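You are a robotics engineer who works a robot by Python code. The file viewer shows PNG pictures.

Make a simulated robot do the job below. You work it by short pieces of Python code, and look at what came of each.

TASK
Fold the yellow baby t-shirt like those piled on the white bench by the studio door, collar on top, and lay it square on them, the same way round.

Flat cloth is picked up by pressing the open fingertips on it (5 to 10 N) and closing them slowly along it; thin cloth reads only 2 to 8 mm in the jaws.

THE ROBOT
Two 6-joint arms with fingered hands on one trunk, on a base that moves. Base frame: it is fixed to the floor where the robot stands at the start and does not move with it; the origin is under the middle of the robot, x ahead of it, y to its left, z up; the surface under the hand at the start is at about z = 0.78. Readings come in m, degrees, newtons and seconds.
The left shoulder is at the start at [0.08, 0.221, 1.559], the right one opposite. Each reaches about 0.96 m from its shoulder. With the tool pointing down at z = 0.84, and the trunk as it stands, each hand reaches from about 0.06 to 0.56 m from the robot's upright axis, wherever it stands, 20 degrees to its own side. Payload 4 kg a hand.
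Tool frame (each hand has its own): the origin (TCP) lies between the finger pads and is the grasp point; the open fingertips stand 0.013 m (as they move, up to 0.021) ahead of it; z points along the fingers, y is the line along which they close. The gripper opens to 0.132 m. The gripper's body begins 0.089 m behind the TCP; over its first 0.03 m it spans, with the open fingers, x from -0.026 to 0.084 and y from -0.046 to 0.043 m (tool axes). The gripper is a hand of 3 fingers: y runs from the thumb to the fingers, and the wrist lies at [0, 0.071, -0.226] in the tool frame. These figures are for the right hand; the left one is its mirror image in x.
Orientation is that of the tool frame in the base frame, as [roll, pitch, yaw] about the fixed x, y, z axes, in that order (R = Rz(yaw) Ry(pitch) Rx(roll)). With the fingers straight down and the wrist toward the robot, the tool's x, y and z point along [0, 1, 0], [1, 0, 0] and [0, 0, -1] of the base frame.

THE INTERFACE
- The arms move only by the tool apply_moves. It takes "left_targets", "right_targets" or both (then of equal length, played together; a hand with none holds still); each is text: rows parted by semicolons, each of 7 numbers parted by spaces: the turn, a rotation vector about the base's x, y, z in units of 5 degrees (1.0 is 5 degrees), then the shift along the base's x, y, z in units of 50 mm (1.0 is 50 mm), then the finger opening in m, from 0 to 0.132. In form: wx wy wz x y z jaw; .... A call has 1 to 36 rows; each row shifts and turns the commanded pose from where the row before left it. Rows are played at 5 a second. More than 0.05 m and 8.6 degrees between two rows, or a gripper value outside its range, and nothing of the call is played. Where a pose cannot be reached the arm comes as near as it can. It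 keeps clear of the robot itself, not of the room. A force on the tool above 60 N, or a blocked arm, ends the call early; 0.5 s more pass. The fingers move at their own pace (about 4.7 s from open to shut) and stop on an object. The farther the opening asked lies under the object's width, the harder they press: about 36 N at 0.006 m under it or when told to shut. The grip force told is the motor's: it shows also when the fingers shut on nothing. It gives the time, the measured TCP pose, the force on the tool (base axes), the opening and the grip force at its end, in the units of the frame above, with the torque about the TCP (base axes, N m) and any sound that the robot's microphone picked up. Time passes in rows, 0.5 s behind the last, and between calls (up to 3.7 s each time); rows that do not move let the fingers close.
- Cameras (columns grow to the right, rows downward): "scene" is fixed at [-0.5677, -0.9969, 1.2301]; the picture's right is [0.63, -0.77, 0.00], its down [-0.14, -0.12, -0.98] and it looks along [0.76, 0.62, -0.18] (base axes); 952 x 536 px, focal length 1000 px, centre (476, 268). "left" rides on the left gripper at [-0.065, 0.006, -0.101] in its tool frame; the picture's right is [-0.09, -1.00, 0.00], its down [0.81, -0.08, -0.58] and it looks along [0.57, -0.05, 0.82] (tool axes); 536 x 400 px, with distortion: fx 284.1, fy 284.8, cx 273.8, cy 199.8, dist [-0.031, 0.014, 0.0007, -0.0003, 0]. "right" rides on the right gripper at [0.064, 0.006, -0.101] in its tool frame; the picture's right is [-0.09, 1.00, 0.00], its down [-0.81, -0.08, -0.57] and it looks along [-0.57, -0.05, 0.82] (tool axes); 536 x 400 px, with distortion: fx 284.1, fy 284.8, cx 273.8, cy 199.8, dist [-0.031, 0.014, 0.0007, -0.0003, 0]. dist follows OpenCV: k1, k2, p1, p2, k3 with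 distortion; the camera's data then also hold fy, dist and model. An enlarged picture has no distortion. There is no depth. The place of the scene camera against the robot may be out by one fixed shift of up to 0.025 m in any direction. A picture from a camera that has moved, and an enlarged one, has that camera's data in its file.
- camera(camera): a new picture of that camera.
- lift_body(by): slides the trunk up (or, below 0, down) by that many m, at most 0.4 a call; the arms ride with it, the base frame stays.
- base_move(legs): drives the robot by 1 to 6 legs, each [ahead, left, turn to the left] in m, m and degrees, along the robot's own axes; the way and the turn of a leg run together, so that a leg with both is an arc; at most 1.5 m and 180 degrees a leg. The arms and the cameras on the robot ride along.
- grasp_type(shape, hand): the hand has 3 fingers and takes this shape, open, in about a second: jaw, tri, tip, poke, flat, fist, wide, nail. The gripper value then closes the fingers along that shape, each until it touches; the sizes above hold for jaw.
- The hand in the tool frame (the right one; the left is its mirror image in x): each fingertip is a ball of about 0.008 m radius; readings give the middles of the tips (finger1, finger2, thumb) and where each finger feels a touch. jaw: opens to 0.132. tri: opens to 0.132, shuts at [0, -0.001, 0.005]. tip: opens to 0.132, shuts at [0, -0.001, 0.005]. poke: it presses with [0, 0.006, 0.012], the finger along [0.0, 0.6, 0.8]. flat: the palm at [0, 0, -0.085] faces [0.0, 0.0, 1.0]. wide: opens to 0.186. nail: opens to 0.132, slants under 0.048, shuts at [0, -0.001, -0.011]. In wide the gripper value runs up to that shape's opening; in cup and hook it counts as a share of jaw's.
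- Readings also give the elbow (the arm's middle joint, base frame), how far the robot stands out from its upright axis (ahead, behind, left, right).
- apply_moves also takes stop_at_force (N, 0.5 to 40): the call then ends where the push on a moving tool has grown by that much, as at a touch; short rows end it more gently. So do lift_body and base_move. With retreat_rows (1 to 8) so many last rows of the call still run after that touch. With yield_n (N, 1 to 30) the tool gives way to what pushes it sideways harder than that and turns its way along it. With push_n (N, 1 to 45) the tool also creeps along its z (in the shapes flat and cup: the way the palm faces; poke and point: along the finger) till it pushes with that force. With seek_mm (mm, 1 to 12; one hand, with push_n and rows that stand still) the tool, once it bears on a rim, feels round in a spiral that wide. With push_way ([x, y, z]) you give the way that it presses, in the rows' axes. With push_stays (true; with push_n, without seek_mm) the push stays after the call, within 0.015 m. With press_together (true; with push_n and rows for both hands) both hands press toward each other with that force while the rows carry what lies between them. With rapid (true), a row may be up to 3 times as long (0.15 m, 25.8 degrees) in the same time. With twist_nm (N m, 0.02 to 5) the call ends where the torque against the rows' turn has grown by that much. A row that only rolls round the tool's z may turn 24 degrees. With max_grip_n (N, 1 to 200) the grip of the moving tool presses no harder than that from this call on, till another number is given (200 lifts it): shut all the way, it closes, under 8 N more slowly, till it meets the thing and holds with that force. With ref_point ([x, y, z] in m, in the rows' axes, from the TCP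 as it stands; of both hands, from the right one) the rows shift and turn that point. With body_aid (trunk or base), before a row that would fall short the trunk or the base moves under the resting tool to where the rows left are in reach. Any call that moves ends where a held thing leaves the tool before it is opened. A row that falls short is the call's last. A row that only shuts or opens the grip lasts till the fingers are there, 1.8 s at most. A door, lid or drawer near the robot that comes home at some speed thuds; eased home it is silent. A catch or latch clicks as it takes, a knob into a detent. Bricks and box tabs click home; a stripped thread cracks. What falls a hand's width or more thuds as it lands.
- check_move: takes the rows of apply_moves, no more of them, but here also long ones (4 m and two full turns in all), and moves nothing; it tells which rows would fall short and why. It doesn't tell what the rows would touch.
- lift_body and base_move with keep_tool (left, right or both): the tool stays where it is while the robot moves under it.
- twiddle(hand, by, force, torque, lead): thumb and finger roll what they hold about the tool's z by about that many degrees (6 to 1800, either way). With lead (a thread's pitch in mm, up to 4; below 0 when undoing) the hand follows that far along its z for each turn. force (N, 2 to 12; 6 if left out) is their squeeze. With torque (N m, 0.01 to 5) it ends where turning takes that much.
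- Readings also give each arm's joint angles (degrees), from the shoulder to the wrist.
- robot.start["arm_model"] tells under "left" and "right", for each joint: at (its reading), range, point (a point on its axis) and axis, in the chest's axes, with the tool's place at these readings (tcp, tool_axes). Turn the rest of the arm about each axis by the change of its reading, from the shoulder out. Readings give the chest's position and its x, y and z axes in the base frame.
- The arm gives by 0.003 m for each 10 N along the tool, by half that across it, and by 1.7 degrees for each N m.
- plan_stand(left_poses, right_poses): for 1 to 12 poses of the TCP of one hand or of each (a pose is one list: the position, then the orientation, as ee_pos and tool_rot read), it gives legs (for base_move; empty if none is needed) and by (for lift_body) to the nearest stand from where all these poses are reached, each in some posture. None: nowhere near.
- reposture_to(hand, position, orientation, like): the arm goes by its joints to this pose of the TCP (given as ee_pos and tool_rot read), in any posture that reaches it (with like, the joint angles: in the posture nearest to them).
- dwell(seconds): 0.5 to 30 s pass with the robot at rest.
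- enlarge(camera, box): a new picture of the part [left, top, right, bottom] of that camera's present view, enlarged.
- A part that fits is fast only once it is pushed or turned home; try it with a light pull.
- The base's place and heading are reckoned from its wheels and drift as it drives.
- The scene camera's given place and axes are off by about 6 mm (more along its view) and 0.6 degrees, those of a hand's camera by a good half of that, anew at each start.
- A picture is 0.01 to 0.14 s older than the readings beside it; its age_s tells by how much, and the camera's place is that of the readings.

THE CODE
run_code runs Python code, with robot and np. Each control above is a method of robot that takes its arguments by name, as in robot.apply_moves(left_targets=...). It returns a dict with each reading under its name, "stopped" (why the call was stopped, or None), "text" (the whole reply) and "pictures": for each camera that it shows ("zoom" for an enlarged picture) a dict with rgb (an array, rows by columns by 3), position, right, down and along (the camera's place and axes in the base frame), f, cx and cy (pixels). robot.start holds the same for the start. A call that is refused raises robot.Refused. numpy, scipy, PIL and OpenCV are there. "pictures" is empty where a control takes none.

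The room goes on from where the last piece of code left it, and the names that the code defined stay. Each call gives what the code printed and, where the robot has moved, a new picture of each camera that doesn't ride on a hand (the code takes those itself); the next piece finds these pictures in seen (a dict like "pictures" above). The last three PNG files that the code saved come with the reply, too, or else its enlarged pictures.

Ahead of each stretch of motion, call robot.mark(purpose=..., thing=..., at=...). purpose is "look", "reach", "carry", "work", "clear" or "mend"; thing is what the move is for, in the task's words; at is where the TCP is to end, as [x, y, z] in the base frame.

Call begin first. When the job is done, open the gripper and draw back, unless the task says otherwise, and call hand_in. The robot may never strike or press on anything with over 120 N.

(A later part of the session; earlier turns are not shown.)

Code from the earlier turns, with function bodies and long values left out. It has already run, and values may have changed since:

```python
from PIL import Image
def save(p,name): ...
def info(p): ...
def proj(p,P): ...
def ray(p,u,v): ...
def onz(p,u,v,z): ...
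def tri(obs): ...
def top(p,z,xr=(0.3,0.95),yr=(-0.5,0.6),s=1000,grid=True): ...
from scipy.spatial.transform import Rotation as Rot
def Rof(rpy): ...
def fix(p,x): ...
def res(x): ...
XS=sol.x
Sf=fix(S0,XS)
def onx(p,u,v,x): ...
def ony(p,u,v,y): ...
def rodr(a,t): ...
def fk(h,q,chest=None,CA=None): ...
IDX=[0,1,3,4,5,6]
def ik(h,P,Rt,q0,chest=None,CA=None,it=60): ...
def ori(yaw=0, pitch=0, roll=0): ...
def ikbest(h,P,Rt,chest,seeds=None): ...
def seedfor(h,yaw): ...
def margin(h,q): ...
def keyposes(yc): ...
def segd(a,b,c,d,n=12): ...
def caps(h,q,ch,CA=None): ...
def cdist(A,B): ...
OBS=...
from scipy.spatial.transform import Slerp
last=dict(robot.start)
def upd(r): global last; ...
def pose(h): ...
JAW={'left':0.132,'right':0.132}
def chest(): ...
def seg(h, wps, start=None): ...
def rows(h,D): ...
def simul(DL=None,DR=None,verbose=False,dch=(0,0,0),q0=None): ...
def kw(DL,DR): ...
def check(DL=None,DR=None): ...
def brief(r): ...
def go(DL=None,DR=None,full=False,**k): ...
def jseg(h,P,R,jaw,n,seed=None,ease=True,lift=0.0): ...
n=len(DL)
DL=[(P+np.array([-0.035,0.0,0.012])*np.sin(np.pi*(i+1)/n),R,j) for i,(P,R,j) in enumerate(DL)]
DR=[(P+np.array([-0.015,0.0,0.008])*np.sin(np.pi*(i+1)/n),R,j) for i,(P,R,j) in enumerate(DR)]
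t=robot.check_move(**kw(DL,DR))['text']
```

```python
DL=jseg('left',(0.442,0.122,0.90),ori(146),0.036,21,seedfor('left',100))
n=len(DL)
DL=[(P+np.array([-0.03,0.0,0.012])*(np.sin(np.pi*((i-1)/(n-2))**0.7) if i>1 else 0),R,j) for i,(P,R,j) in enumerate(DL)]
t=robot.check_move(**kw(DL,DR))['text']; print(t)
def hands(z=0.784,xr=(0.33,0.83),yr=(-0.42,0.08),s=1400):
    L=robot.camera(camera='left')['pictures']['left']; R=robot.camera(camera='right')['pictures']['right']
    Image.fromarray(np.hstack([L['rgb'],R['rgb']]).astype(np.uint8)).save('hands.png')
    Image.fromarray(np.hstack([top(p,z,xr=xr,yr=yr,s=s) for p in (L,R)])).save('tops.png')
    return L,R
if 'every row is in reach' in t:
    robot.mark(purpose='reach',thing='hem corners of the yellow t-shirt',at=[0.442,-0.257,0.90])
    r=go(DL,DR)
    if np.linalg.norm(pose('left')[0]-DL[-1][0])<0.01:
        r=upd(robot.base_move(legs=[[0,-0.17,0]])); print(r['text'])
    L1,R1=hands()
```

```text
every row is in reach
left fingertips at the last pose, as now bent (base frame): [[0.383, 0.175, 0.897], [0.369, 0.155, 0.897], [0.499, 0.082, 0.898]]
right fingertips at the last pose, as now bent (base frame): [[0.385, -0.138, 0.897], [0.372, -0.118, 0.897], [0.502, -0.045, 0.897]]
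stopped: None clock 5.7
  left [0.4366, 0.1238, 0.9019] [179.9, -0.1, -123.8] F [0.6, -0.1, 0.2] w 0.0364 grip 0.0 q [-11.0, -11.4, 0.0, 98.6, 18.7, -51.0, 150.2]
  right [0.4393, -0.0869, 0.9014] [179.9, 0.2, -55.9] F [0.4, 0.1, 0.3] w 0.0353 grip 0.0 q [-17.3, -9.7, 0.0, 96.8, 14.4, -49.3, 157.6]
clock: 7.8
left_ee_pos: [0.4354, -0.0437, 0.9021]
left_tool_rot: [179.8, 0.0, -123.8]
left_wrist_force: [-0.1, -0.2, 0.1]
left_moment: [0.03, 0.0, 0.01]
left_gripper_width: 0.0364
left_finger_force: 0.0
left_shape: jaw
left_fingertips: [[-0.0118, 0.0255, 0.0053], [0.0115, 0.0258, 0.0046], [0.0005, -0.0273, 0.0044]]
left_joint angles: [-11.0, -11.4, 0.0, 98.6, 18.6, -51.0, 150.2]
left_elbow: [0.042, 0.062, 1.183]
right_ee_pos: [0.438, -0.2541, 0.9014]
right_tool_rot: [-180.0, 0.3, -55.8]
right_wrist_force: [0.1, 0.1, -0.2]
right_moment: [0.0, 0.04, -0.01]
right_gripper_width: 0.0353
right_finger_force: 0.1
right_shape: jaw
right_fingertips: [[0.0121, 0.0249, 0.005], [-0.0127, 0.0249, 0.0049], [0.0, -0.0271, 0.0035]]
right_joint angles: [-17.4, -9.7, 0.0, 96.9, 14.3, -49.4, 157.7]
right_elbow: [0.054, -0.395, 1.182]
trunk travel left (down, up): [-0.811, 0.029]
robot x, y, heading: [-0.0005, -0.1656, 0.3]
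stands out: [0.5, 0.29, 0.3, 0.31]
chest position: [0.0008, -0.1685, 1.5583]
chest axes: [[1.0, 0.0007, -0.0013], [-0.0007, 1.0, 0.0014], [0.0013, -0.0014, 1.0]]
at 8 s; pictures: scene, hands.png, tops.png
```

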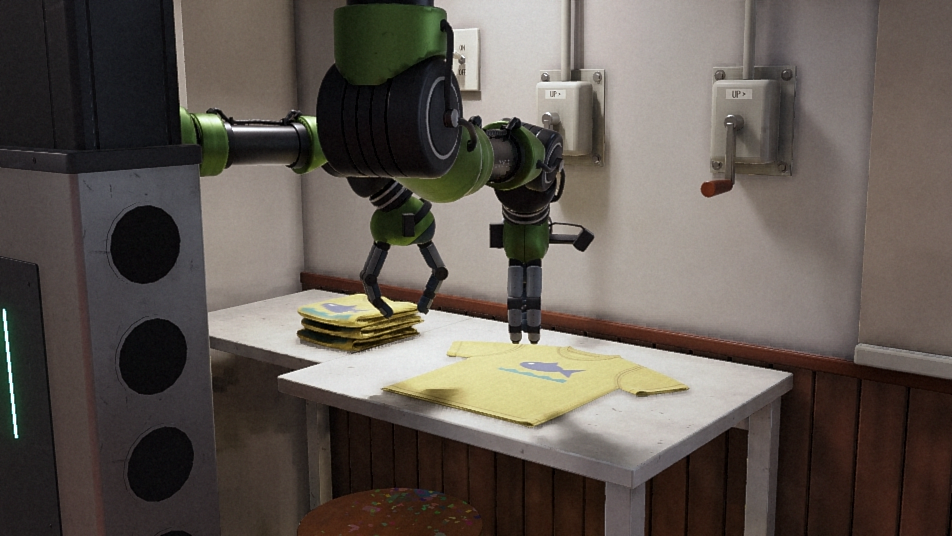

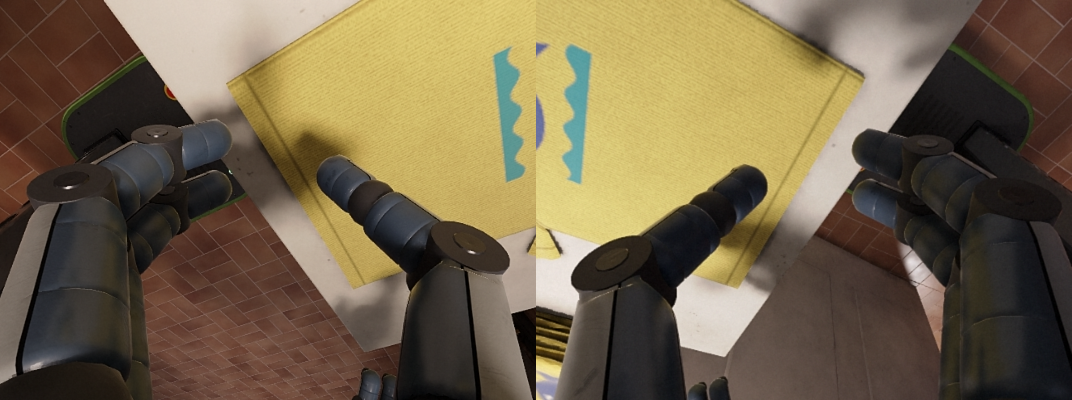

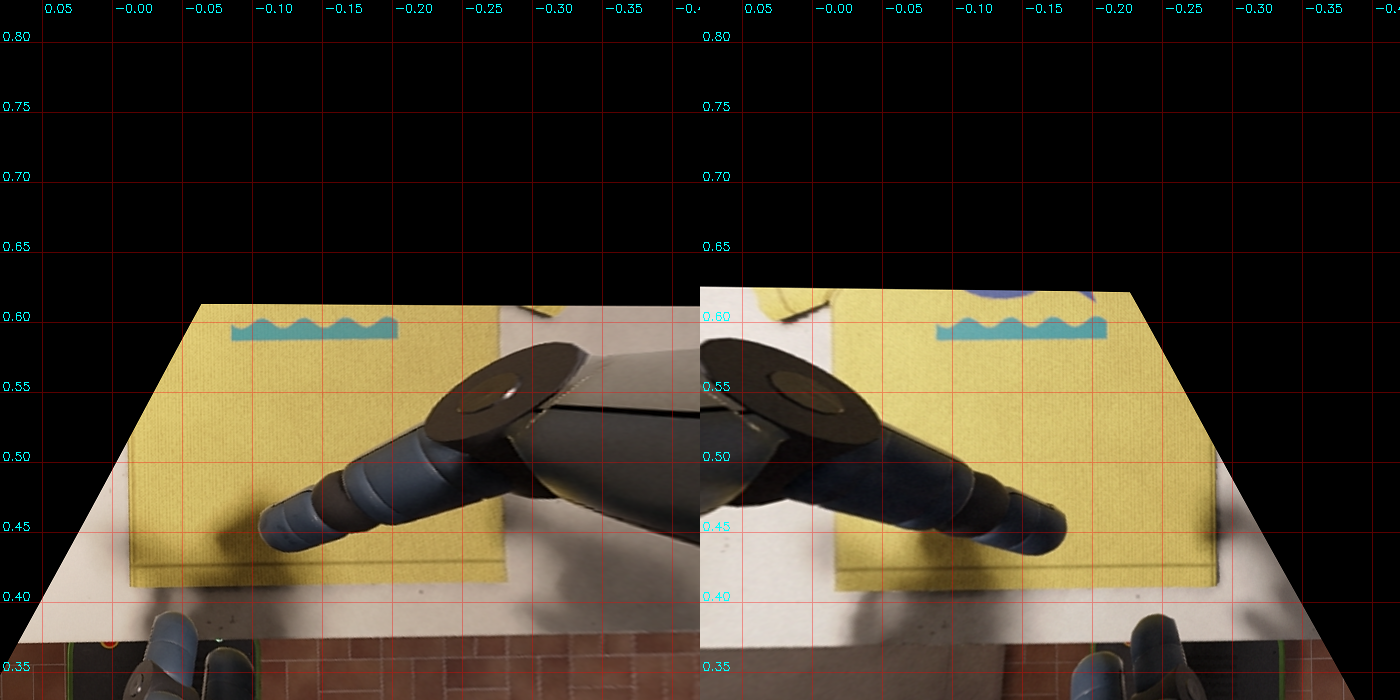

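```python
PR=np.array([0.445,-0.251,0.804]); PL=np.array([0.445,-0.048,0.804])
DL=seg('left',[(PL+[0,0,0.02],ori(148),0.036,3),(PL,None,None,2)]); DR=seg('right',[(PR+[0,0,0.02],ori(-148),0.036,3),(PR,None,None,2)])
robot.mark(purpose='reach',thing='hem corners of the yellow t-shirt',at=[0.445,-0.251,0.796])
r=go(DL,DR)
def pinch_rows(h,shift=(0,0,0),hold=5,step=0.004):
    j=JAW[h]; js=list(np.arange(j-step,0.0119,-step))+[0.0]
    out=['0 0 0 0 0 0 %.4f'%j]*hold; d=np.array(shift)/0.05/len(js)
    out+=['0 0 0 %.4f %.4f %.4f %.4f'%(*d,x) for x in js]+['0 0 0 0 0 0 0']*3
    return '; '.join(out)
r=upd(robot.apply_moves(left_targets=pinch_rows('left',(0,-0.008,0)),right_targets=pinch_rows('right',(0,0.008,0)),push_n=7)); JAW.update(left=0.0,right=0.0)
print(r['text'])
L2=robot.camera(camera='left')['pictures']['left']; R2=robot.camera(camera='right')['pictures']['right']
Image.fromarray(np.hstack([L2['rgb'],R2['rgb']]).astype(np.uint8)).save('hands.png')
def zs(box,name='zs.png'):
    z=robot.enlarge(camera='scene',box=box)['pictures']['zoom']; save(z,name); return fix(z,XS)
za=zs([360,300,620,446])
```

```text
stopped: None clock 10.2
  left [0.4459, -0.0466, 0.8041] [-180.0, -0.1, -122.0] F [0.4, 0.0, 0.3] w 0.0364 grip 0.0 q [-11.8, -5.3, 0.0, 75.6, 23.4, -34.2, 144.6]
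  right [0.4461, -0.2495, 0.8043] [179.7, -0.1, -57.8] F [-0.5, 0.3, 0.5] w 0.0353 grip 0.0 q [-18.1, -3.8, 0.0, 74.1, 16.5, -32.4, 155.0]
clock: 13.5
left_ee_pos: [0.4471, -0.0548, 0.7921]
left_tool_rot: [-179.8, 0.1, -122.1]
left_wrist_force: [-0.1, 1.2, 5.8]
left_mean force: [-0.23, 1.2, 5.86]
left_moment: [0.03, 0.02, -0.01]
left_gripper_width: 0.0083
left_finger_force: 36.2
left_shape: jaw
left_fingertips: [[-0.0118, 0.0062, 0.0016], [0.0117, 0.0054, 0.0024], [0.0003, -0.0031, -0.001]]
left_joint angles: [-13.2, -3.8, 0.0, 71.7, 23.5, -31.4, 144.9]
left_elbow: [0.091, 0.052, 1.182]
right_ee_pos: [0.4468, -0.2423, 0.7918]
right_tool_rot: [179.8, -0.3, -57.8]
right_wrist_force: [-1.2, -2.0, 6.4]
right_mean force: [-1.13, -1.79, 6.65]
right_moment: [0.05, -0.05, 0.0]
right_gripper_width: 0.0104
right_finger_force: 35.9
right_shape: jaw
right_fingertips: [[0.0122, 0.0056, 0.0025], [-0.0118, 0.0044, 0.0015], [-0.0007, -0.0038, -0.0011]]
right_joint angles: [-19.3, -2.2, 0.0, 70.0, 16.2, -29.7, 155.7]
right_elbow: [0.101, -0.379, 1.182]
left joints allow a turn about the tool's z of: [340.0, -10.0]
right joints allow a turn about the tool's z of: [0.0, -340.0]
trunk travel left (down, up): [-0.811, 0.029]
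robot x, y, heading: [-0.0005, -0.1654, 0.3]
stands out: [0.5, 0.29, 0.31, 0.31]
chest position: [-0.0002, -0.166, 1.5583]
chest axes: [[1.0, 0.0008, -0.0006], [-0.0008, 1.0, 0.0], [0.0006, 0.0, 1.0]]
at 14 s; pictures: scene, hands.png, zs.png
```

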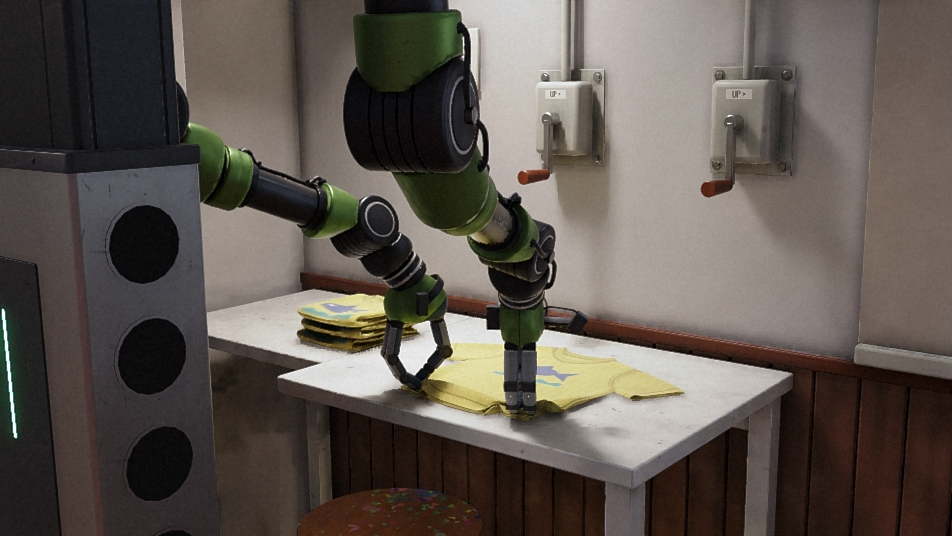

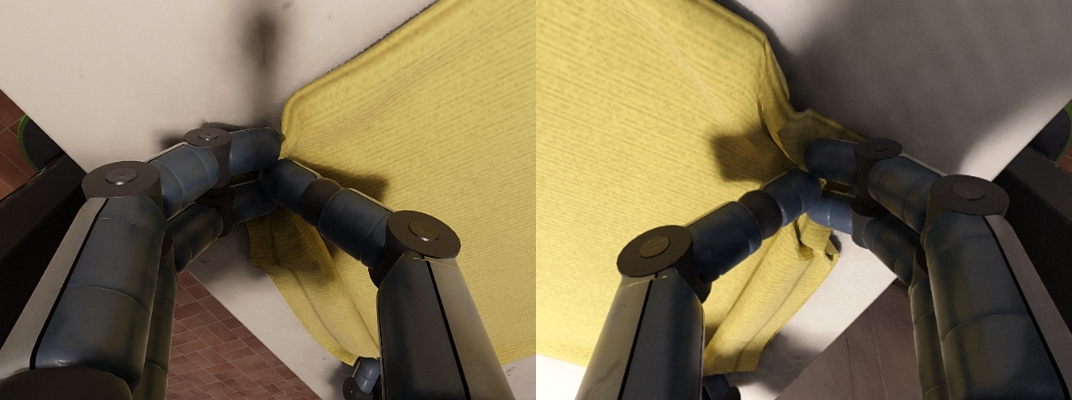

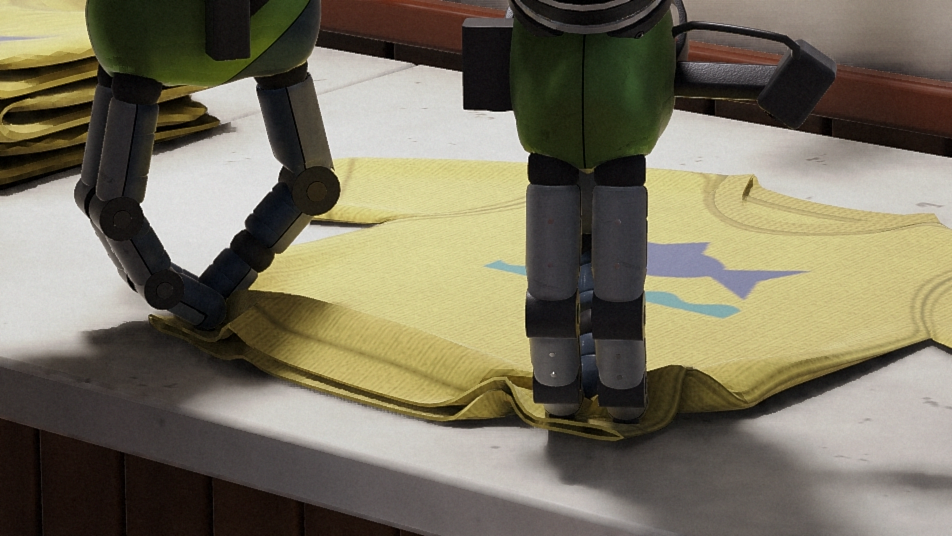

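```python
DL=seg('left',[((0.447,-0.055,0.815),ori(148),0,3),((0.435,-0.058,0.96),ori(145),0,7)])
DR=seg('right',[((0.447,-0.243,0.815),ori(-148),0,3),((0.435,-0.247,0.96),ori(-145),0,7)])
simul(DL,DR)
robot.mark(purpose='work',thing='turn the yellow t-shirt face down',at=[0.435,-0.247,0.96])
r=go(DL,DR)
def handpics():
    L=robot.camera(camera='left')['pictures']['left']; R=robot.camera(camera='right')['pictures']['right']
    Image.fromarray(np.hstack([L['rgb'],R['rgb']]).astype(np.uint8)).save('hands.png'); return L,R
handpics(); za=zs([330,230,730,455])
```

```text
{'err': 0.0, 'ang': 0.001, 'mar': 11.749, 'self': 0.097, 'obs': 0.245, 'wall': 0.437}
stopped: None clock 16.1
  left [0.4342, -0.0577, 0.9565] [-179.9, -0.1, -124.6] F [0.0, -0.2, 0.1] w 0.0058 grip 36.4 q [-13.7, -11.8, 0.0, 108.0, 15.6, -58.9, 155.5]
  right [0.4344, -0.2469, 0.9572] [-179.7, 0.1, -55.5] F [-0.4, 0.1, -0.8] w 0.0083 grip 35.8 q [-18.5, -10.8, 0.0, 107.2, 12.2, -57.7, 161.1]
at 17 s; pictures: scene, hands.png, zs.png
```

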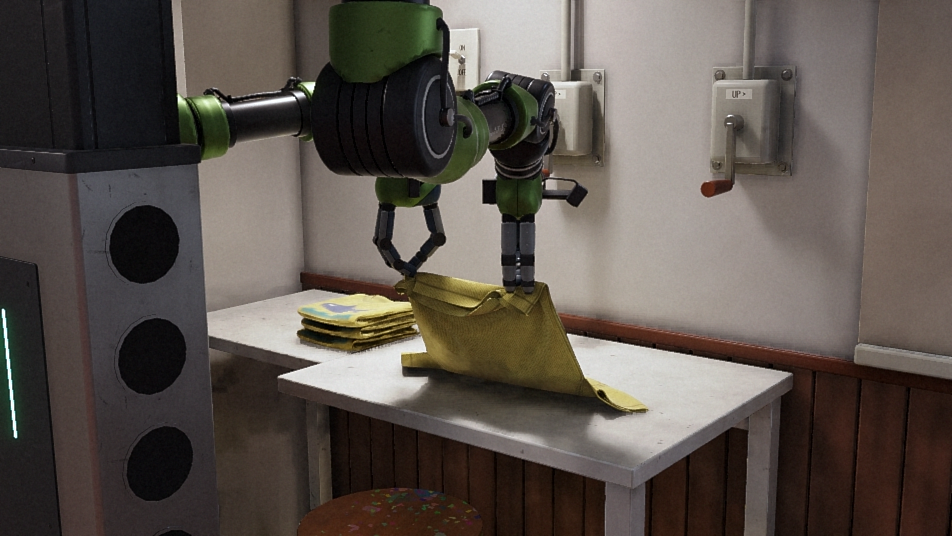

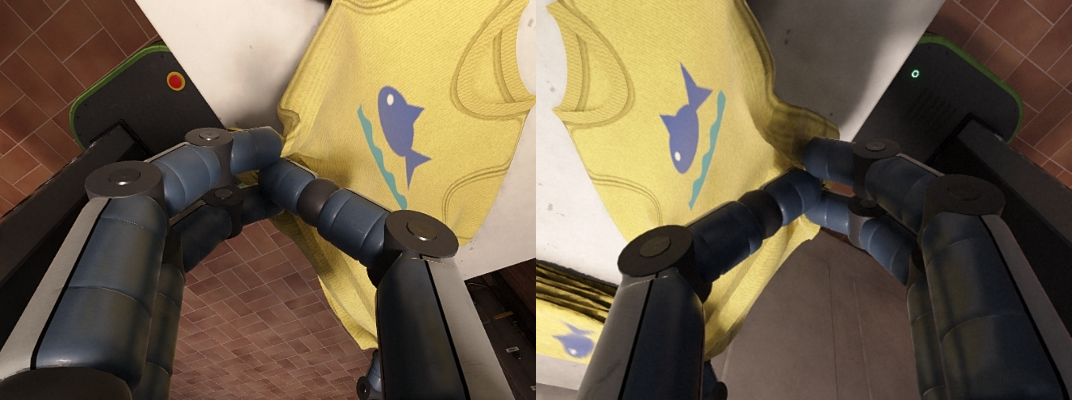

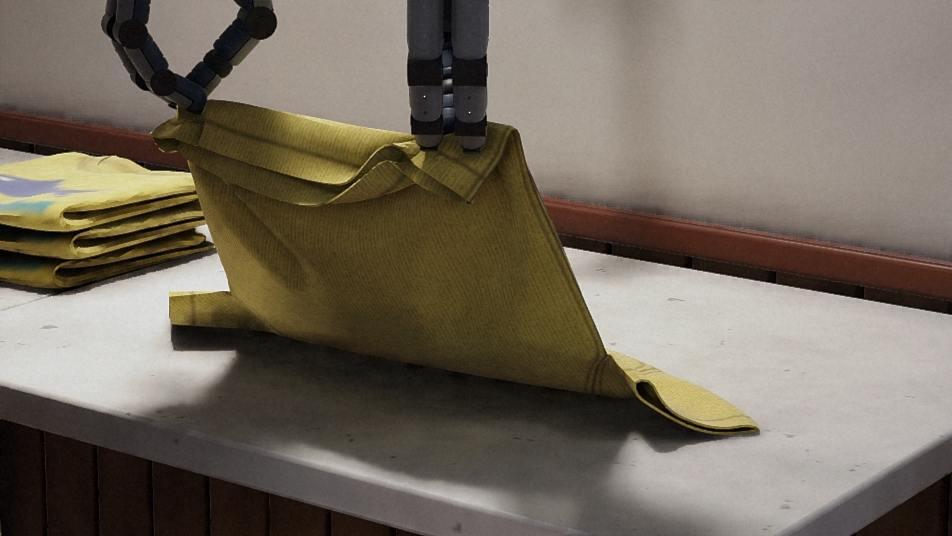

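```python
DL=seg('left',[((0.41,-0.068,1.07),ori(142),0,6),((0.392,-0.076,1.145),ori(140),0,6)])
DR=seg('right',[((0.41,-0.258,1.07),ori(-142),0,6),((0.392,-0.266,1.145),ori(-140),0,6)])
simul(DL,DR); t=robot.check_move(**kw(DL,DR))['text']; print(t)
if 'every row is in reach' in t:
    robot.mark(purpose='work',thing='turn the yellow t-shirt face down',at=[0.392,-0.266,1.145])
    r=go(DL,DR)
    L3,R3=handpics(); za=zs([200,100,800,440])
```

```text
{'err': 0.0, 'ang': 0.0, 'mar': 8.662, 'self': 0.1, 'obs': 0.252, 'wall': 0.422}
every row is in reach
left fingertips at the last pose, as now bent (base frame): [[0.395, -0.062, 1.143], [0.383, -0.084, 1.144], [0.393, -0.077, 1.146]]
right fingertips at the last pose, as now bent (base frame): [[0.395, -0.278, 1.143], [0.381, -0.258, 1.143], [0.394, -0.263, 1.146]]
stopped: None clock 19.8
  left [0.3921, -0.0758, 1.1446] [179.7, -0.2, -130.4] F [0.2, 0.0, -0.3] w 0.0058 grip 35.8 q [-18.2, -8.0, 0.0, 137.7, 14.1, -92.1, 163.2]
  right [0.392, -0.2649, 1.1448] [179.8, 0.1, -50.0] F [0.1, -0.1, -0.4] w 0.0083 grip 36.5 q [-16.5, -8.6, 0.0, 138.3, 14.9, -92.2, 162.2]
at 21 s; pictures: scene, hands.png, zs.png
```

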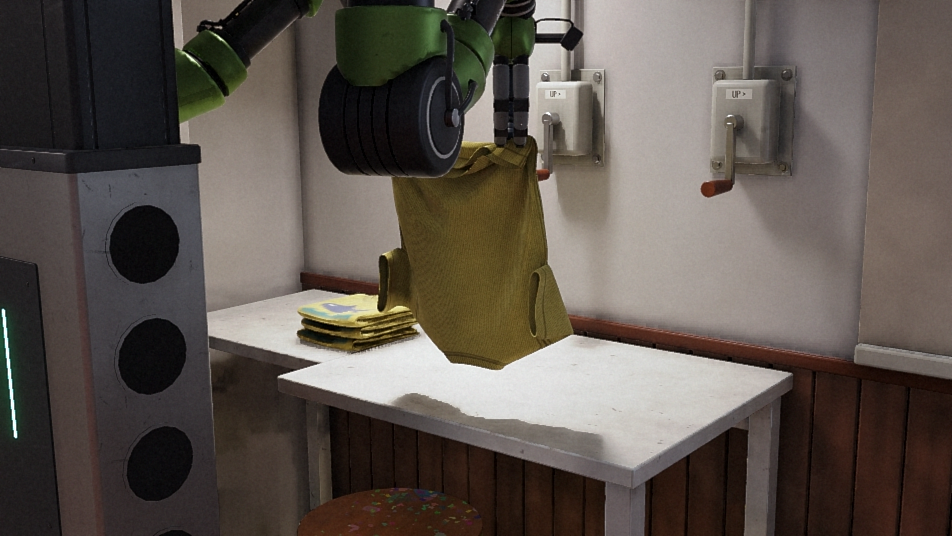

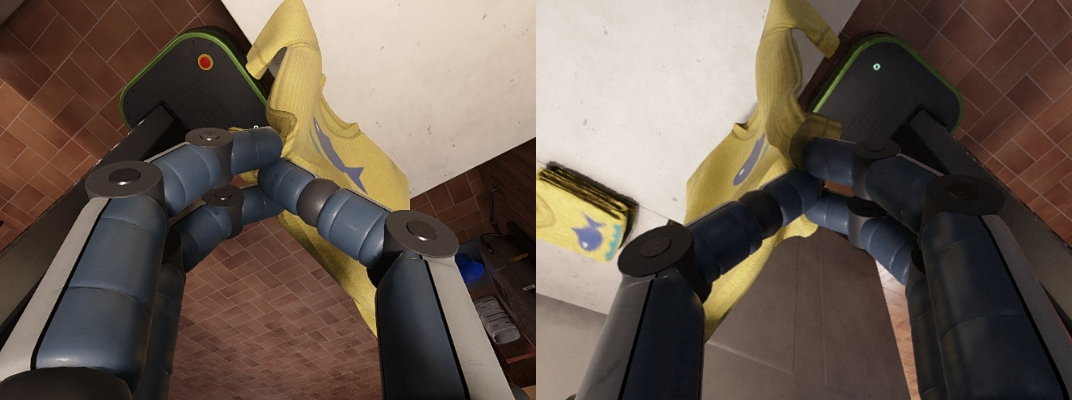

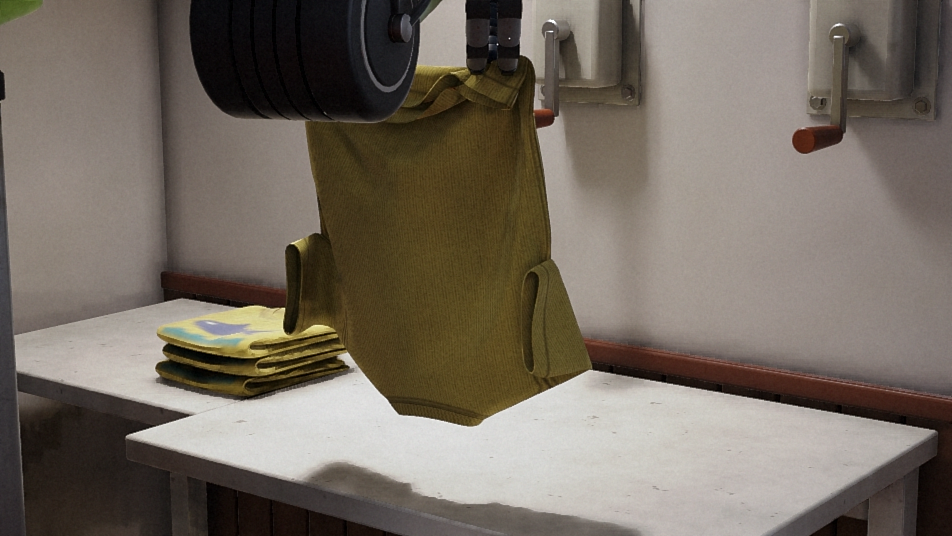

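```python
print(tri([(za,400,414),(L3,322,76)]))
print(tri([(za,478,426),(L3,357,127)]))
print(tri([(za,400,414),(R3,202,127)]))
print('R shoulder',tri([(za,590,370),(L3,409,180)]))
zl=robot.enlarge(camera='left',box=[220,0,440,220])['pictures']['zoom']; save(zl,'zl.png')
zr=robot.enlarge(camera='right',box=[110,0,330,220])['pictures']['zoom']; save(zr,'zr.png')
print('table corner in scene',onz(Sf,278,377,0.78),onz(Sf,634,471,0.78))
print('pile eye now',onz(R3,52,245,0.84))
```

```text
(array([ 0.43358473, -0.12822943,  0.83469659]), [np.float64(0.0007662808600322393), np.float64(0.0007662808600321997)])
(array([ 0.43808764, -0.21494201,  0.84002113]), [np.float64(0.003570964959271187), np.float64(0.003570964959271095)])
(array([ 0.42861702, -0.13079982,  0.83724061]), [np.float64(0.0021748540657999626), np.float64(0.002174854065799941)])
R shoulder (array([ 0.46549905, -0.30453235,  0.89593855]), [np.float64(0.001274818737163524), np.float64(0.0012748187371636555)])
table corner in scene [0.36189333 0.15022088 0.78      ] [ 0.36888661 -0.45189301  0.78      ]
pile eye now [0.56615501 0.25873331 0.84      ]
at 21 s; pictures: zl.png, zr.png
```

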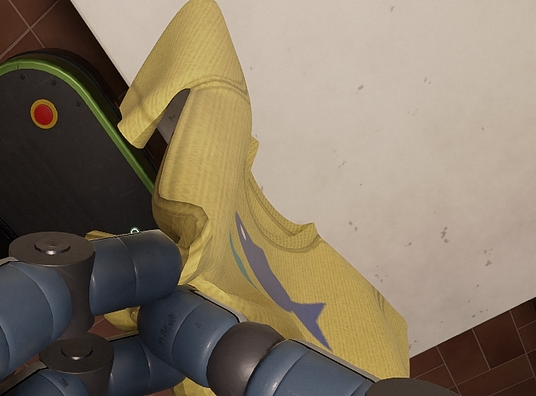

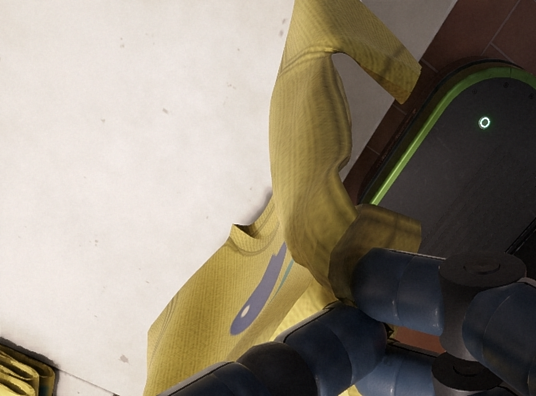

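```python
W=[((0.345,1.125),139,3),((0.32,1.095),138,3),((0.32,1.072),138,3),((0.36,1.068),140,3),((0.41,1.058),142,3),((0.48,1.01),145,5),((0.555,0.945),149,6)]
DL=seg('left',[((x,-0.077,z),ori(y),0,n) for (x,z),y,n in W]); DR=seg('right',[((x,-0.267,z),ori(-y),0,n) for (x,z),y,n in W])
simul(DL,DR); t=robot.check_move(**kw(DL,DR))['text']; print(t)
if 'every row is in reach' in t:
    robot.mark(purpose='work',thing='turn the yellow t-shirt face down',at=[0.555,-0.267,0.945])
    r=go(DL,DR)
    L3,R3=handpics(); za=zs([330,220,750,457])
```

```text
{'err': 0.0, 'ang': 0.0, 'mar': 5.4, 'self': 0.099, 'obs': 0.13, 'wall': 0.544}
every row is in reach
left fingertips at the last pose, as now bent (base frame): [[0.556, -0.063, 0.944], [0.548, -0.086, 0.945], [0.557, -0.078, 0.947]]
right fingertips at the last pose, as now bent (base frame): [[0.556, -0.28, 0.943], [0.546, -0.259, 0.943], [0.558, -0.265, 0.946]]
stopped: None clock 26.3
  left [0.5547, -0.077, 0.9458] [179.9, 0.3, -121.1] F [-0.2, -0.5, 0.0] w 0.0058 grip 36.1 q [-13.2, 6.4, 0.0, 87.0, 13.5, -55.5, 158.1]
  right [0.555, -0.2673, 0.9454] [180.0, -0.1, -58.8] F [-0.5, 0.0, -0.1] w 0.0079 grip 35.9 q [-11.4, 6.0, 0.0, 87.5, 15.1, -55.9, 156.0]
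at 26 s; pictures: scene, hands.png, zs.png
```

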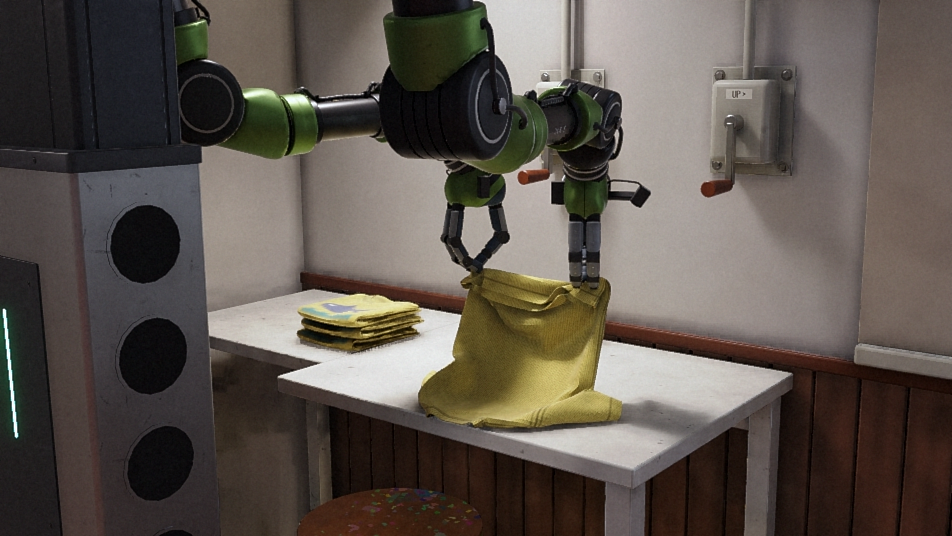

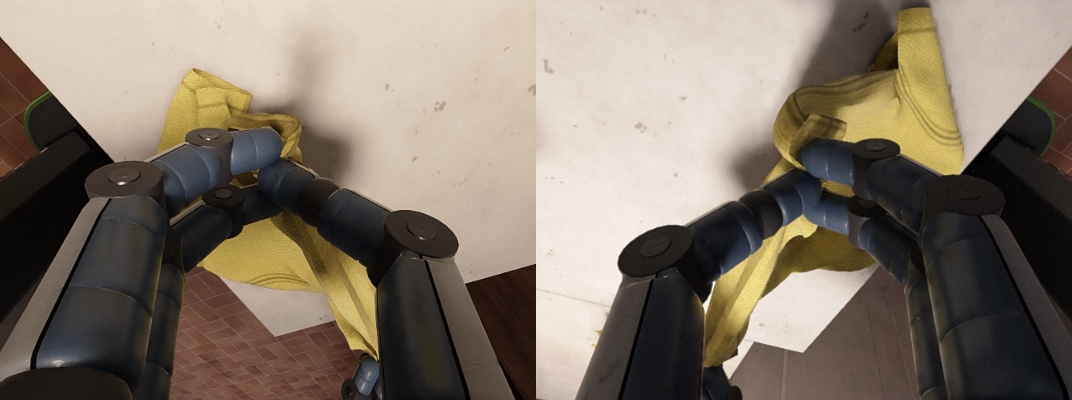

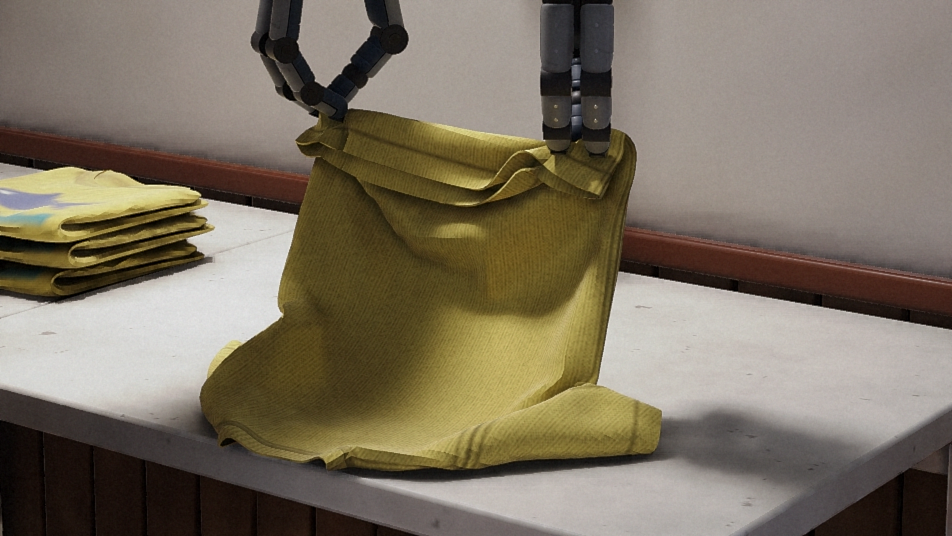

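```python
zl=robot.enlarge(camera='left',box=[130,40,340,200])['pictures']['zoom']; 
zr=robot.enlarge(camera='right',box=[220,0,450,180])['pictures']['zoom']; 
Image.fromarray(np.hstack([zl['rgb'],zr['rgb']]).astype(np.uint8)).resize((1608,594),Image.LANCZOS).save('zlr.png')
Image.fromarray(np.hstack([top(p,0.795,xr=(0.33,0.73),yr=(-0.42,0.08),s=1400) for p in (L3,R3)])).save('tops.png')
zb=zs([400,340,640,440])
```

```text
at 26 s; pictures: zlr.png, tops.png, zs.png
```

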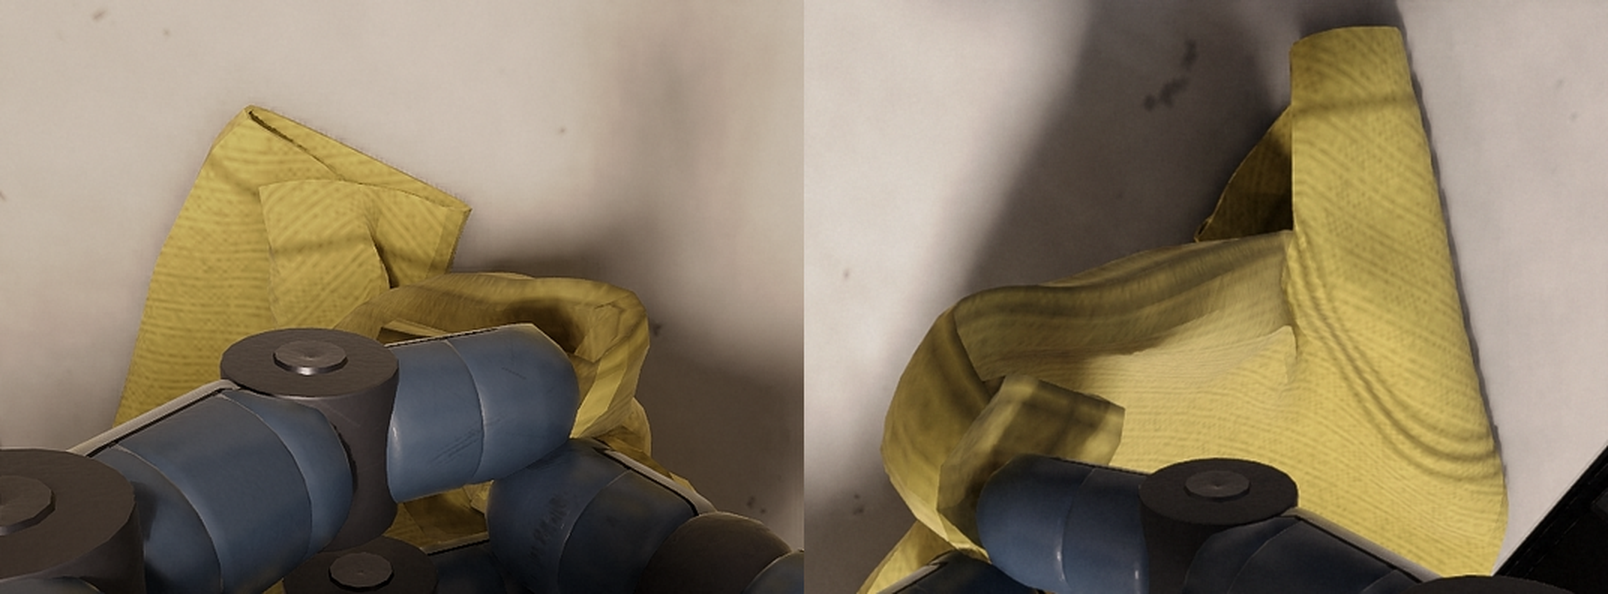

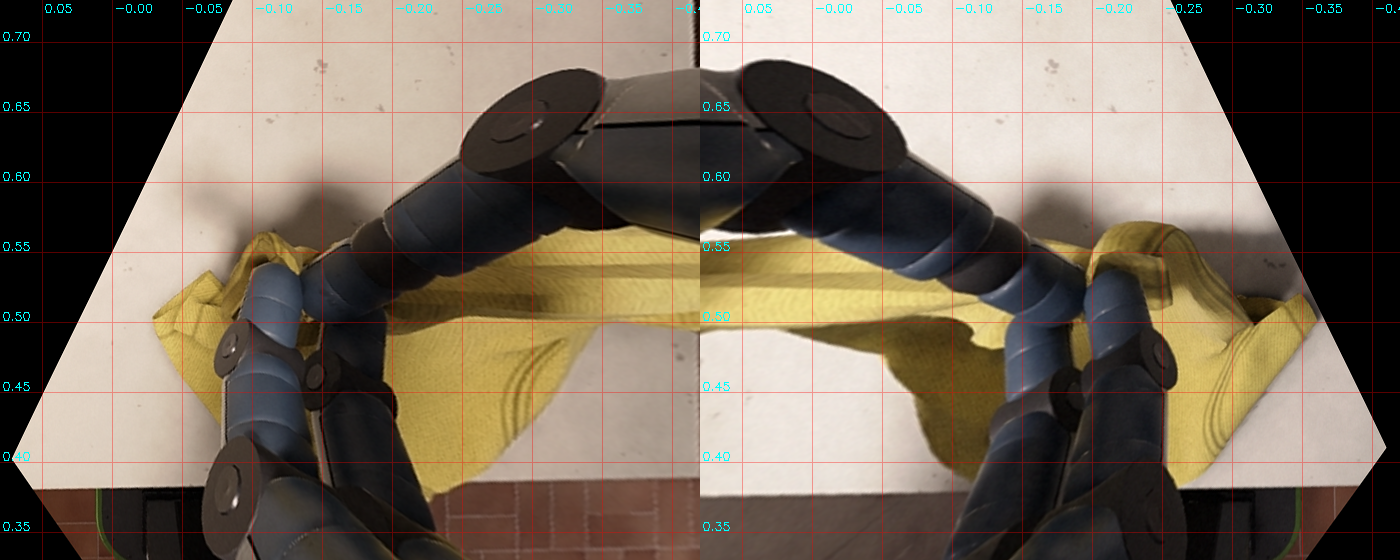

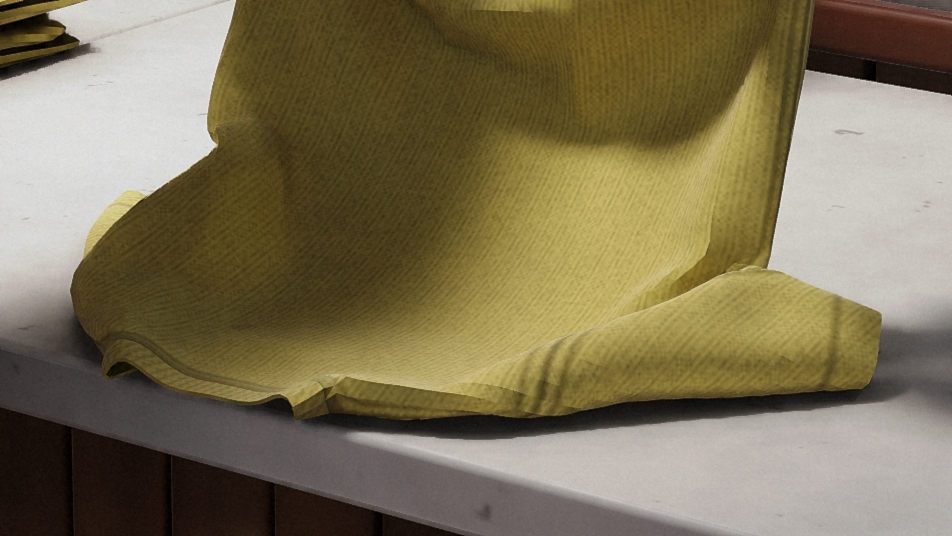

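```python
robot.mark(purpose='work',thing='turn the yellow t-shirt face down',at=[0.69,-0.267,0.803])
r=upd(robot.lift_body(by=-0.2,keep_tool='both')); brief(r); print(r['chest position'])
W=[((0.605,0.915),152,3),((0.66,0.86),155,5),((0.69,0.812),156,5)]
DL=seg('left',[((x,-0.078,z),ori(y),0,n) for (x,z),y,n in W]); DR=seg('right',[((x,-0.268,z),ori(-y),0,n) for (x,z),y,n in W])
simul(DL,DR); t=robot.check_move(**kw(DL,DR))['text']; print(t)
if 'every row is in reach' in t:
    r=go(DL,DR)
    L3,R3=handpics(); za=zs([380,280,750,460])
```

```text
stopped: None clock 30.0
  left [0.5551, -0.077, 0.9464] [180.0, 0.4, -121.1] F [0.0, -0.6, 0.3] w 0.0058 grip 36.3 q [-13.2, 13.5, 0.0, 112.6, 11.1, -87.3, 165.3]
  right [0.5551, -0.2672, 0.9458] [180.0, 0.0, -58.9] F [-0.4, 0.0, 0.1] w 0.0079 grip 35.9 q [-11.4, 13.1, 0.0, 113.0, 12.5, -87.7, 164.2]
[0.0023, -0.1661, 1.3581]
{'err': 0.0, 'ang': 0.0, 'mar': 6.284, 'self': 0.1, 'obs': 0.058, 'wall': 0.675}
every row is in reach
left fingertips at the last pose, as now bent (base frame): [[0.689, -0.064, 0.809], [0.684, -0.088, 0.81], [0.691, -0.078, 0.812]]
right fingertips at the last pose, as now bent (base frame): [[0.69, -0.281, 0.81], [0.682, -0.259, 0.81], [0.693, -0.267, 0.813]]
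stopped: None clock 33.4
  left [0.6898, -0.0776, 0.8117] [-179.9, -0.2, -113.9] F [0.0, -0.2, 0.3] w 0.0058 grip 36.0 q [-10.8, 27.8, 0.0, 67.6, 10.3, -56.4, 164.2]
  right [0.6896, -0.268, 0.8116] [-179.7, 0.1, -65.7] F [-0.6, 0.4, 0.5] w 0.0079 grip 36.4 q [-9.3, 27.2, 0.0, 68.7, 11.5, -56.9, 162.2]
at 33 s; pictures: scene, hands.png, zs.png
```

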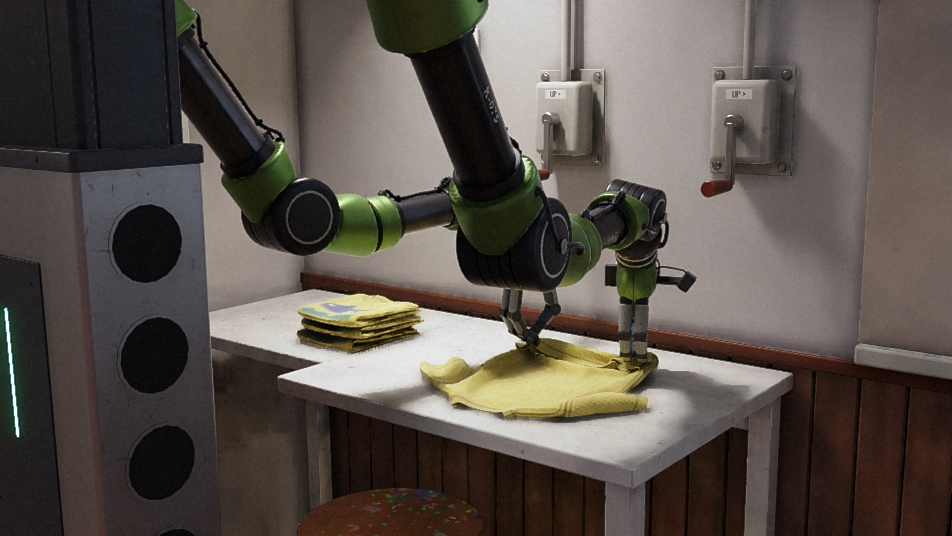

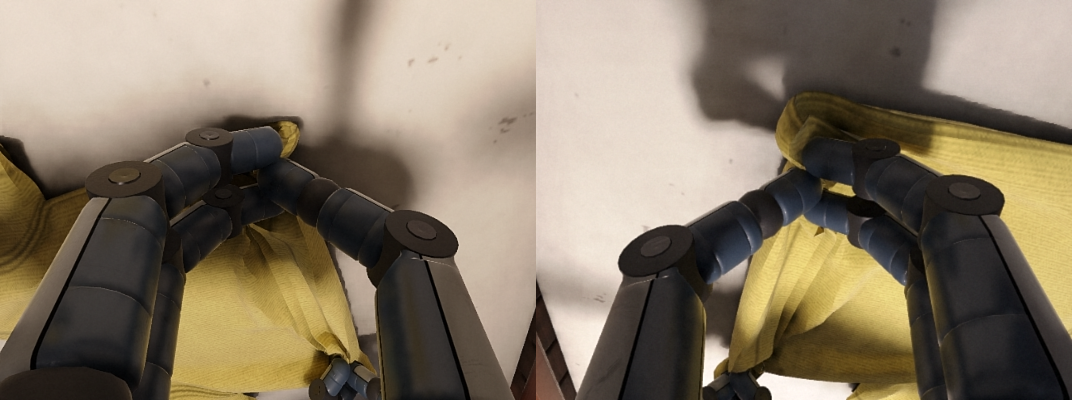

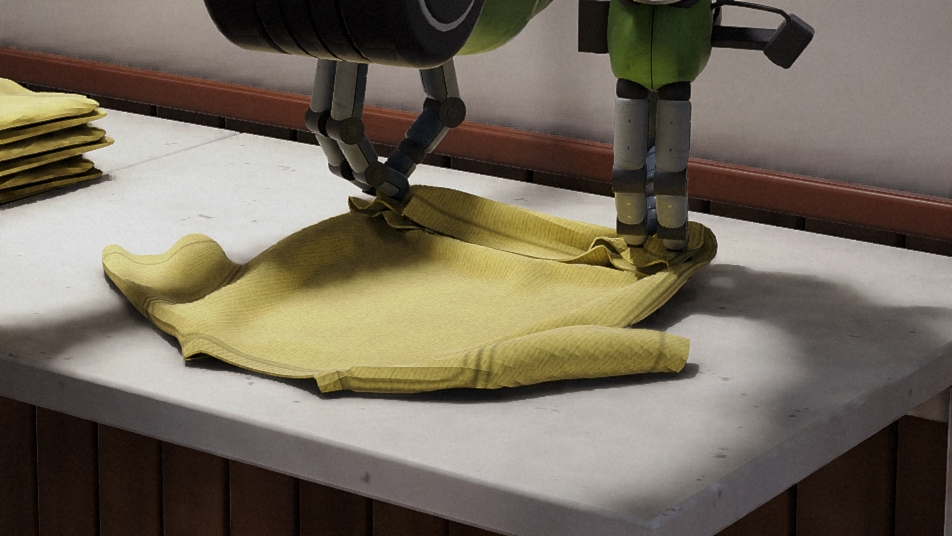

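```python
for uv in [(186,357),(324,392),(690,337),(685,372),(110,246),(200,235)]: print(uv,onz(za,*uv,0.783).round(3),onz(za,*uv,0.80).round(3))
zb=zs([400,335,560,425],'zs1.png'); zc=zs([520,335,680,425],'zs2.png')
```

```text
(186, 357) [ 0.416 -0.144  0.783] [ 0.377 -0.178  0.8  ]
(324, 392) [ 0.417 -0.235  0.783] [ 0.377 -0.265  0.8  ]
(690, 337) [ 0.609 -0.335  0.783] [ 0.562 -0.361  0.8  ]
(685, 372) [ 0.556 -0.362  0.783] [ 0.511 -0.387  0.8  ]
(110, 246) [0.55  0.03  0.783] [ 0.506 -0.011  0.8  ]
(200, 235) [0.603 0.003 0.783] [ 0.556 -0.037  0.8  ]
at 33 s; pictures: zs1.png, zs2.png
```

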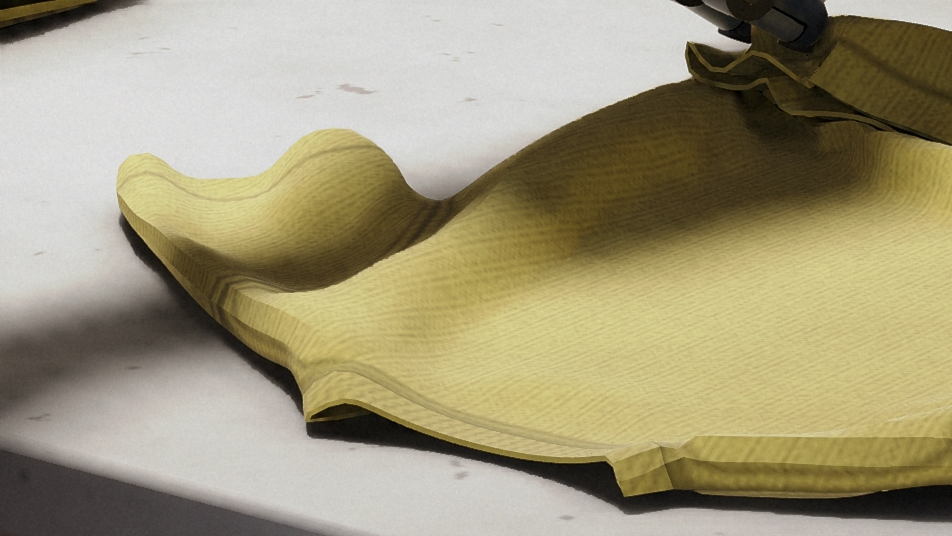

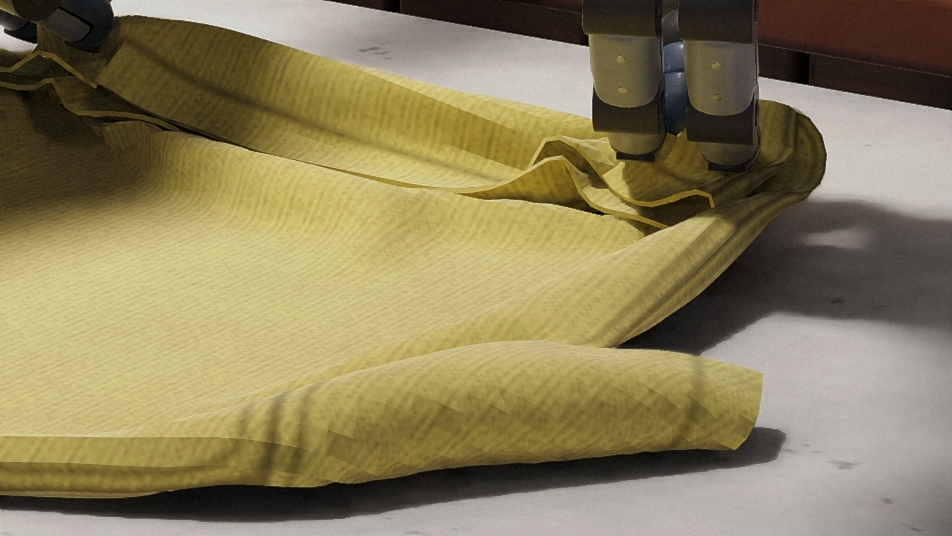

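```python
DL=seg('left',[((0.712,-0.084,0.814),None,0.046,9),((0.712,-0.084,0.814),None,0.046,1)]); DR=seg('right',[((0.712,-0.264,0.814),None,0.046,9),((0.712,-0.264,0.814),None,0.046,1)])
simul(DL,DR)
robot.mark(purpose='clear',thing='hem of the yellow t-shirt',at=[0.712,-0.264,0.814])
r=go(DL,DR)
L3,R3=handpics(); za=zs([380,280,750,460])
```

```text
{'err': 0.0, 'ang': 0.0, 'mar': 8.014, 'self': 0.091, 'obs': 0.037, 'wall': 0.697}
stopped: None clock 36.3
  left [0.7129, -0.0845, 0.8137] [-179.9, -0.2, -113.9] F [-0.2, 0.0, 0.0] w 0.0454 grip 0.1 q [-11.0, 32.4, 0.0, 60.5, 10.5, -53.8, 163.9]
  right [0.7123, -0.2649, 0.8143] [-179.7, 0.1, -65.7] F [-1.0, 0.0, -0.1] w 0.0464 grip 0.0 q [-9.2, 31.5, 0.0, 62.1, 11.8, -54.7, 161.6]
at 36 s; pictures: scene, hands.png, zs.png
```

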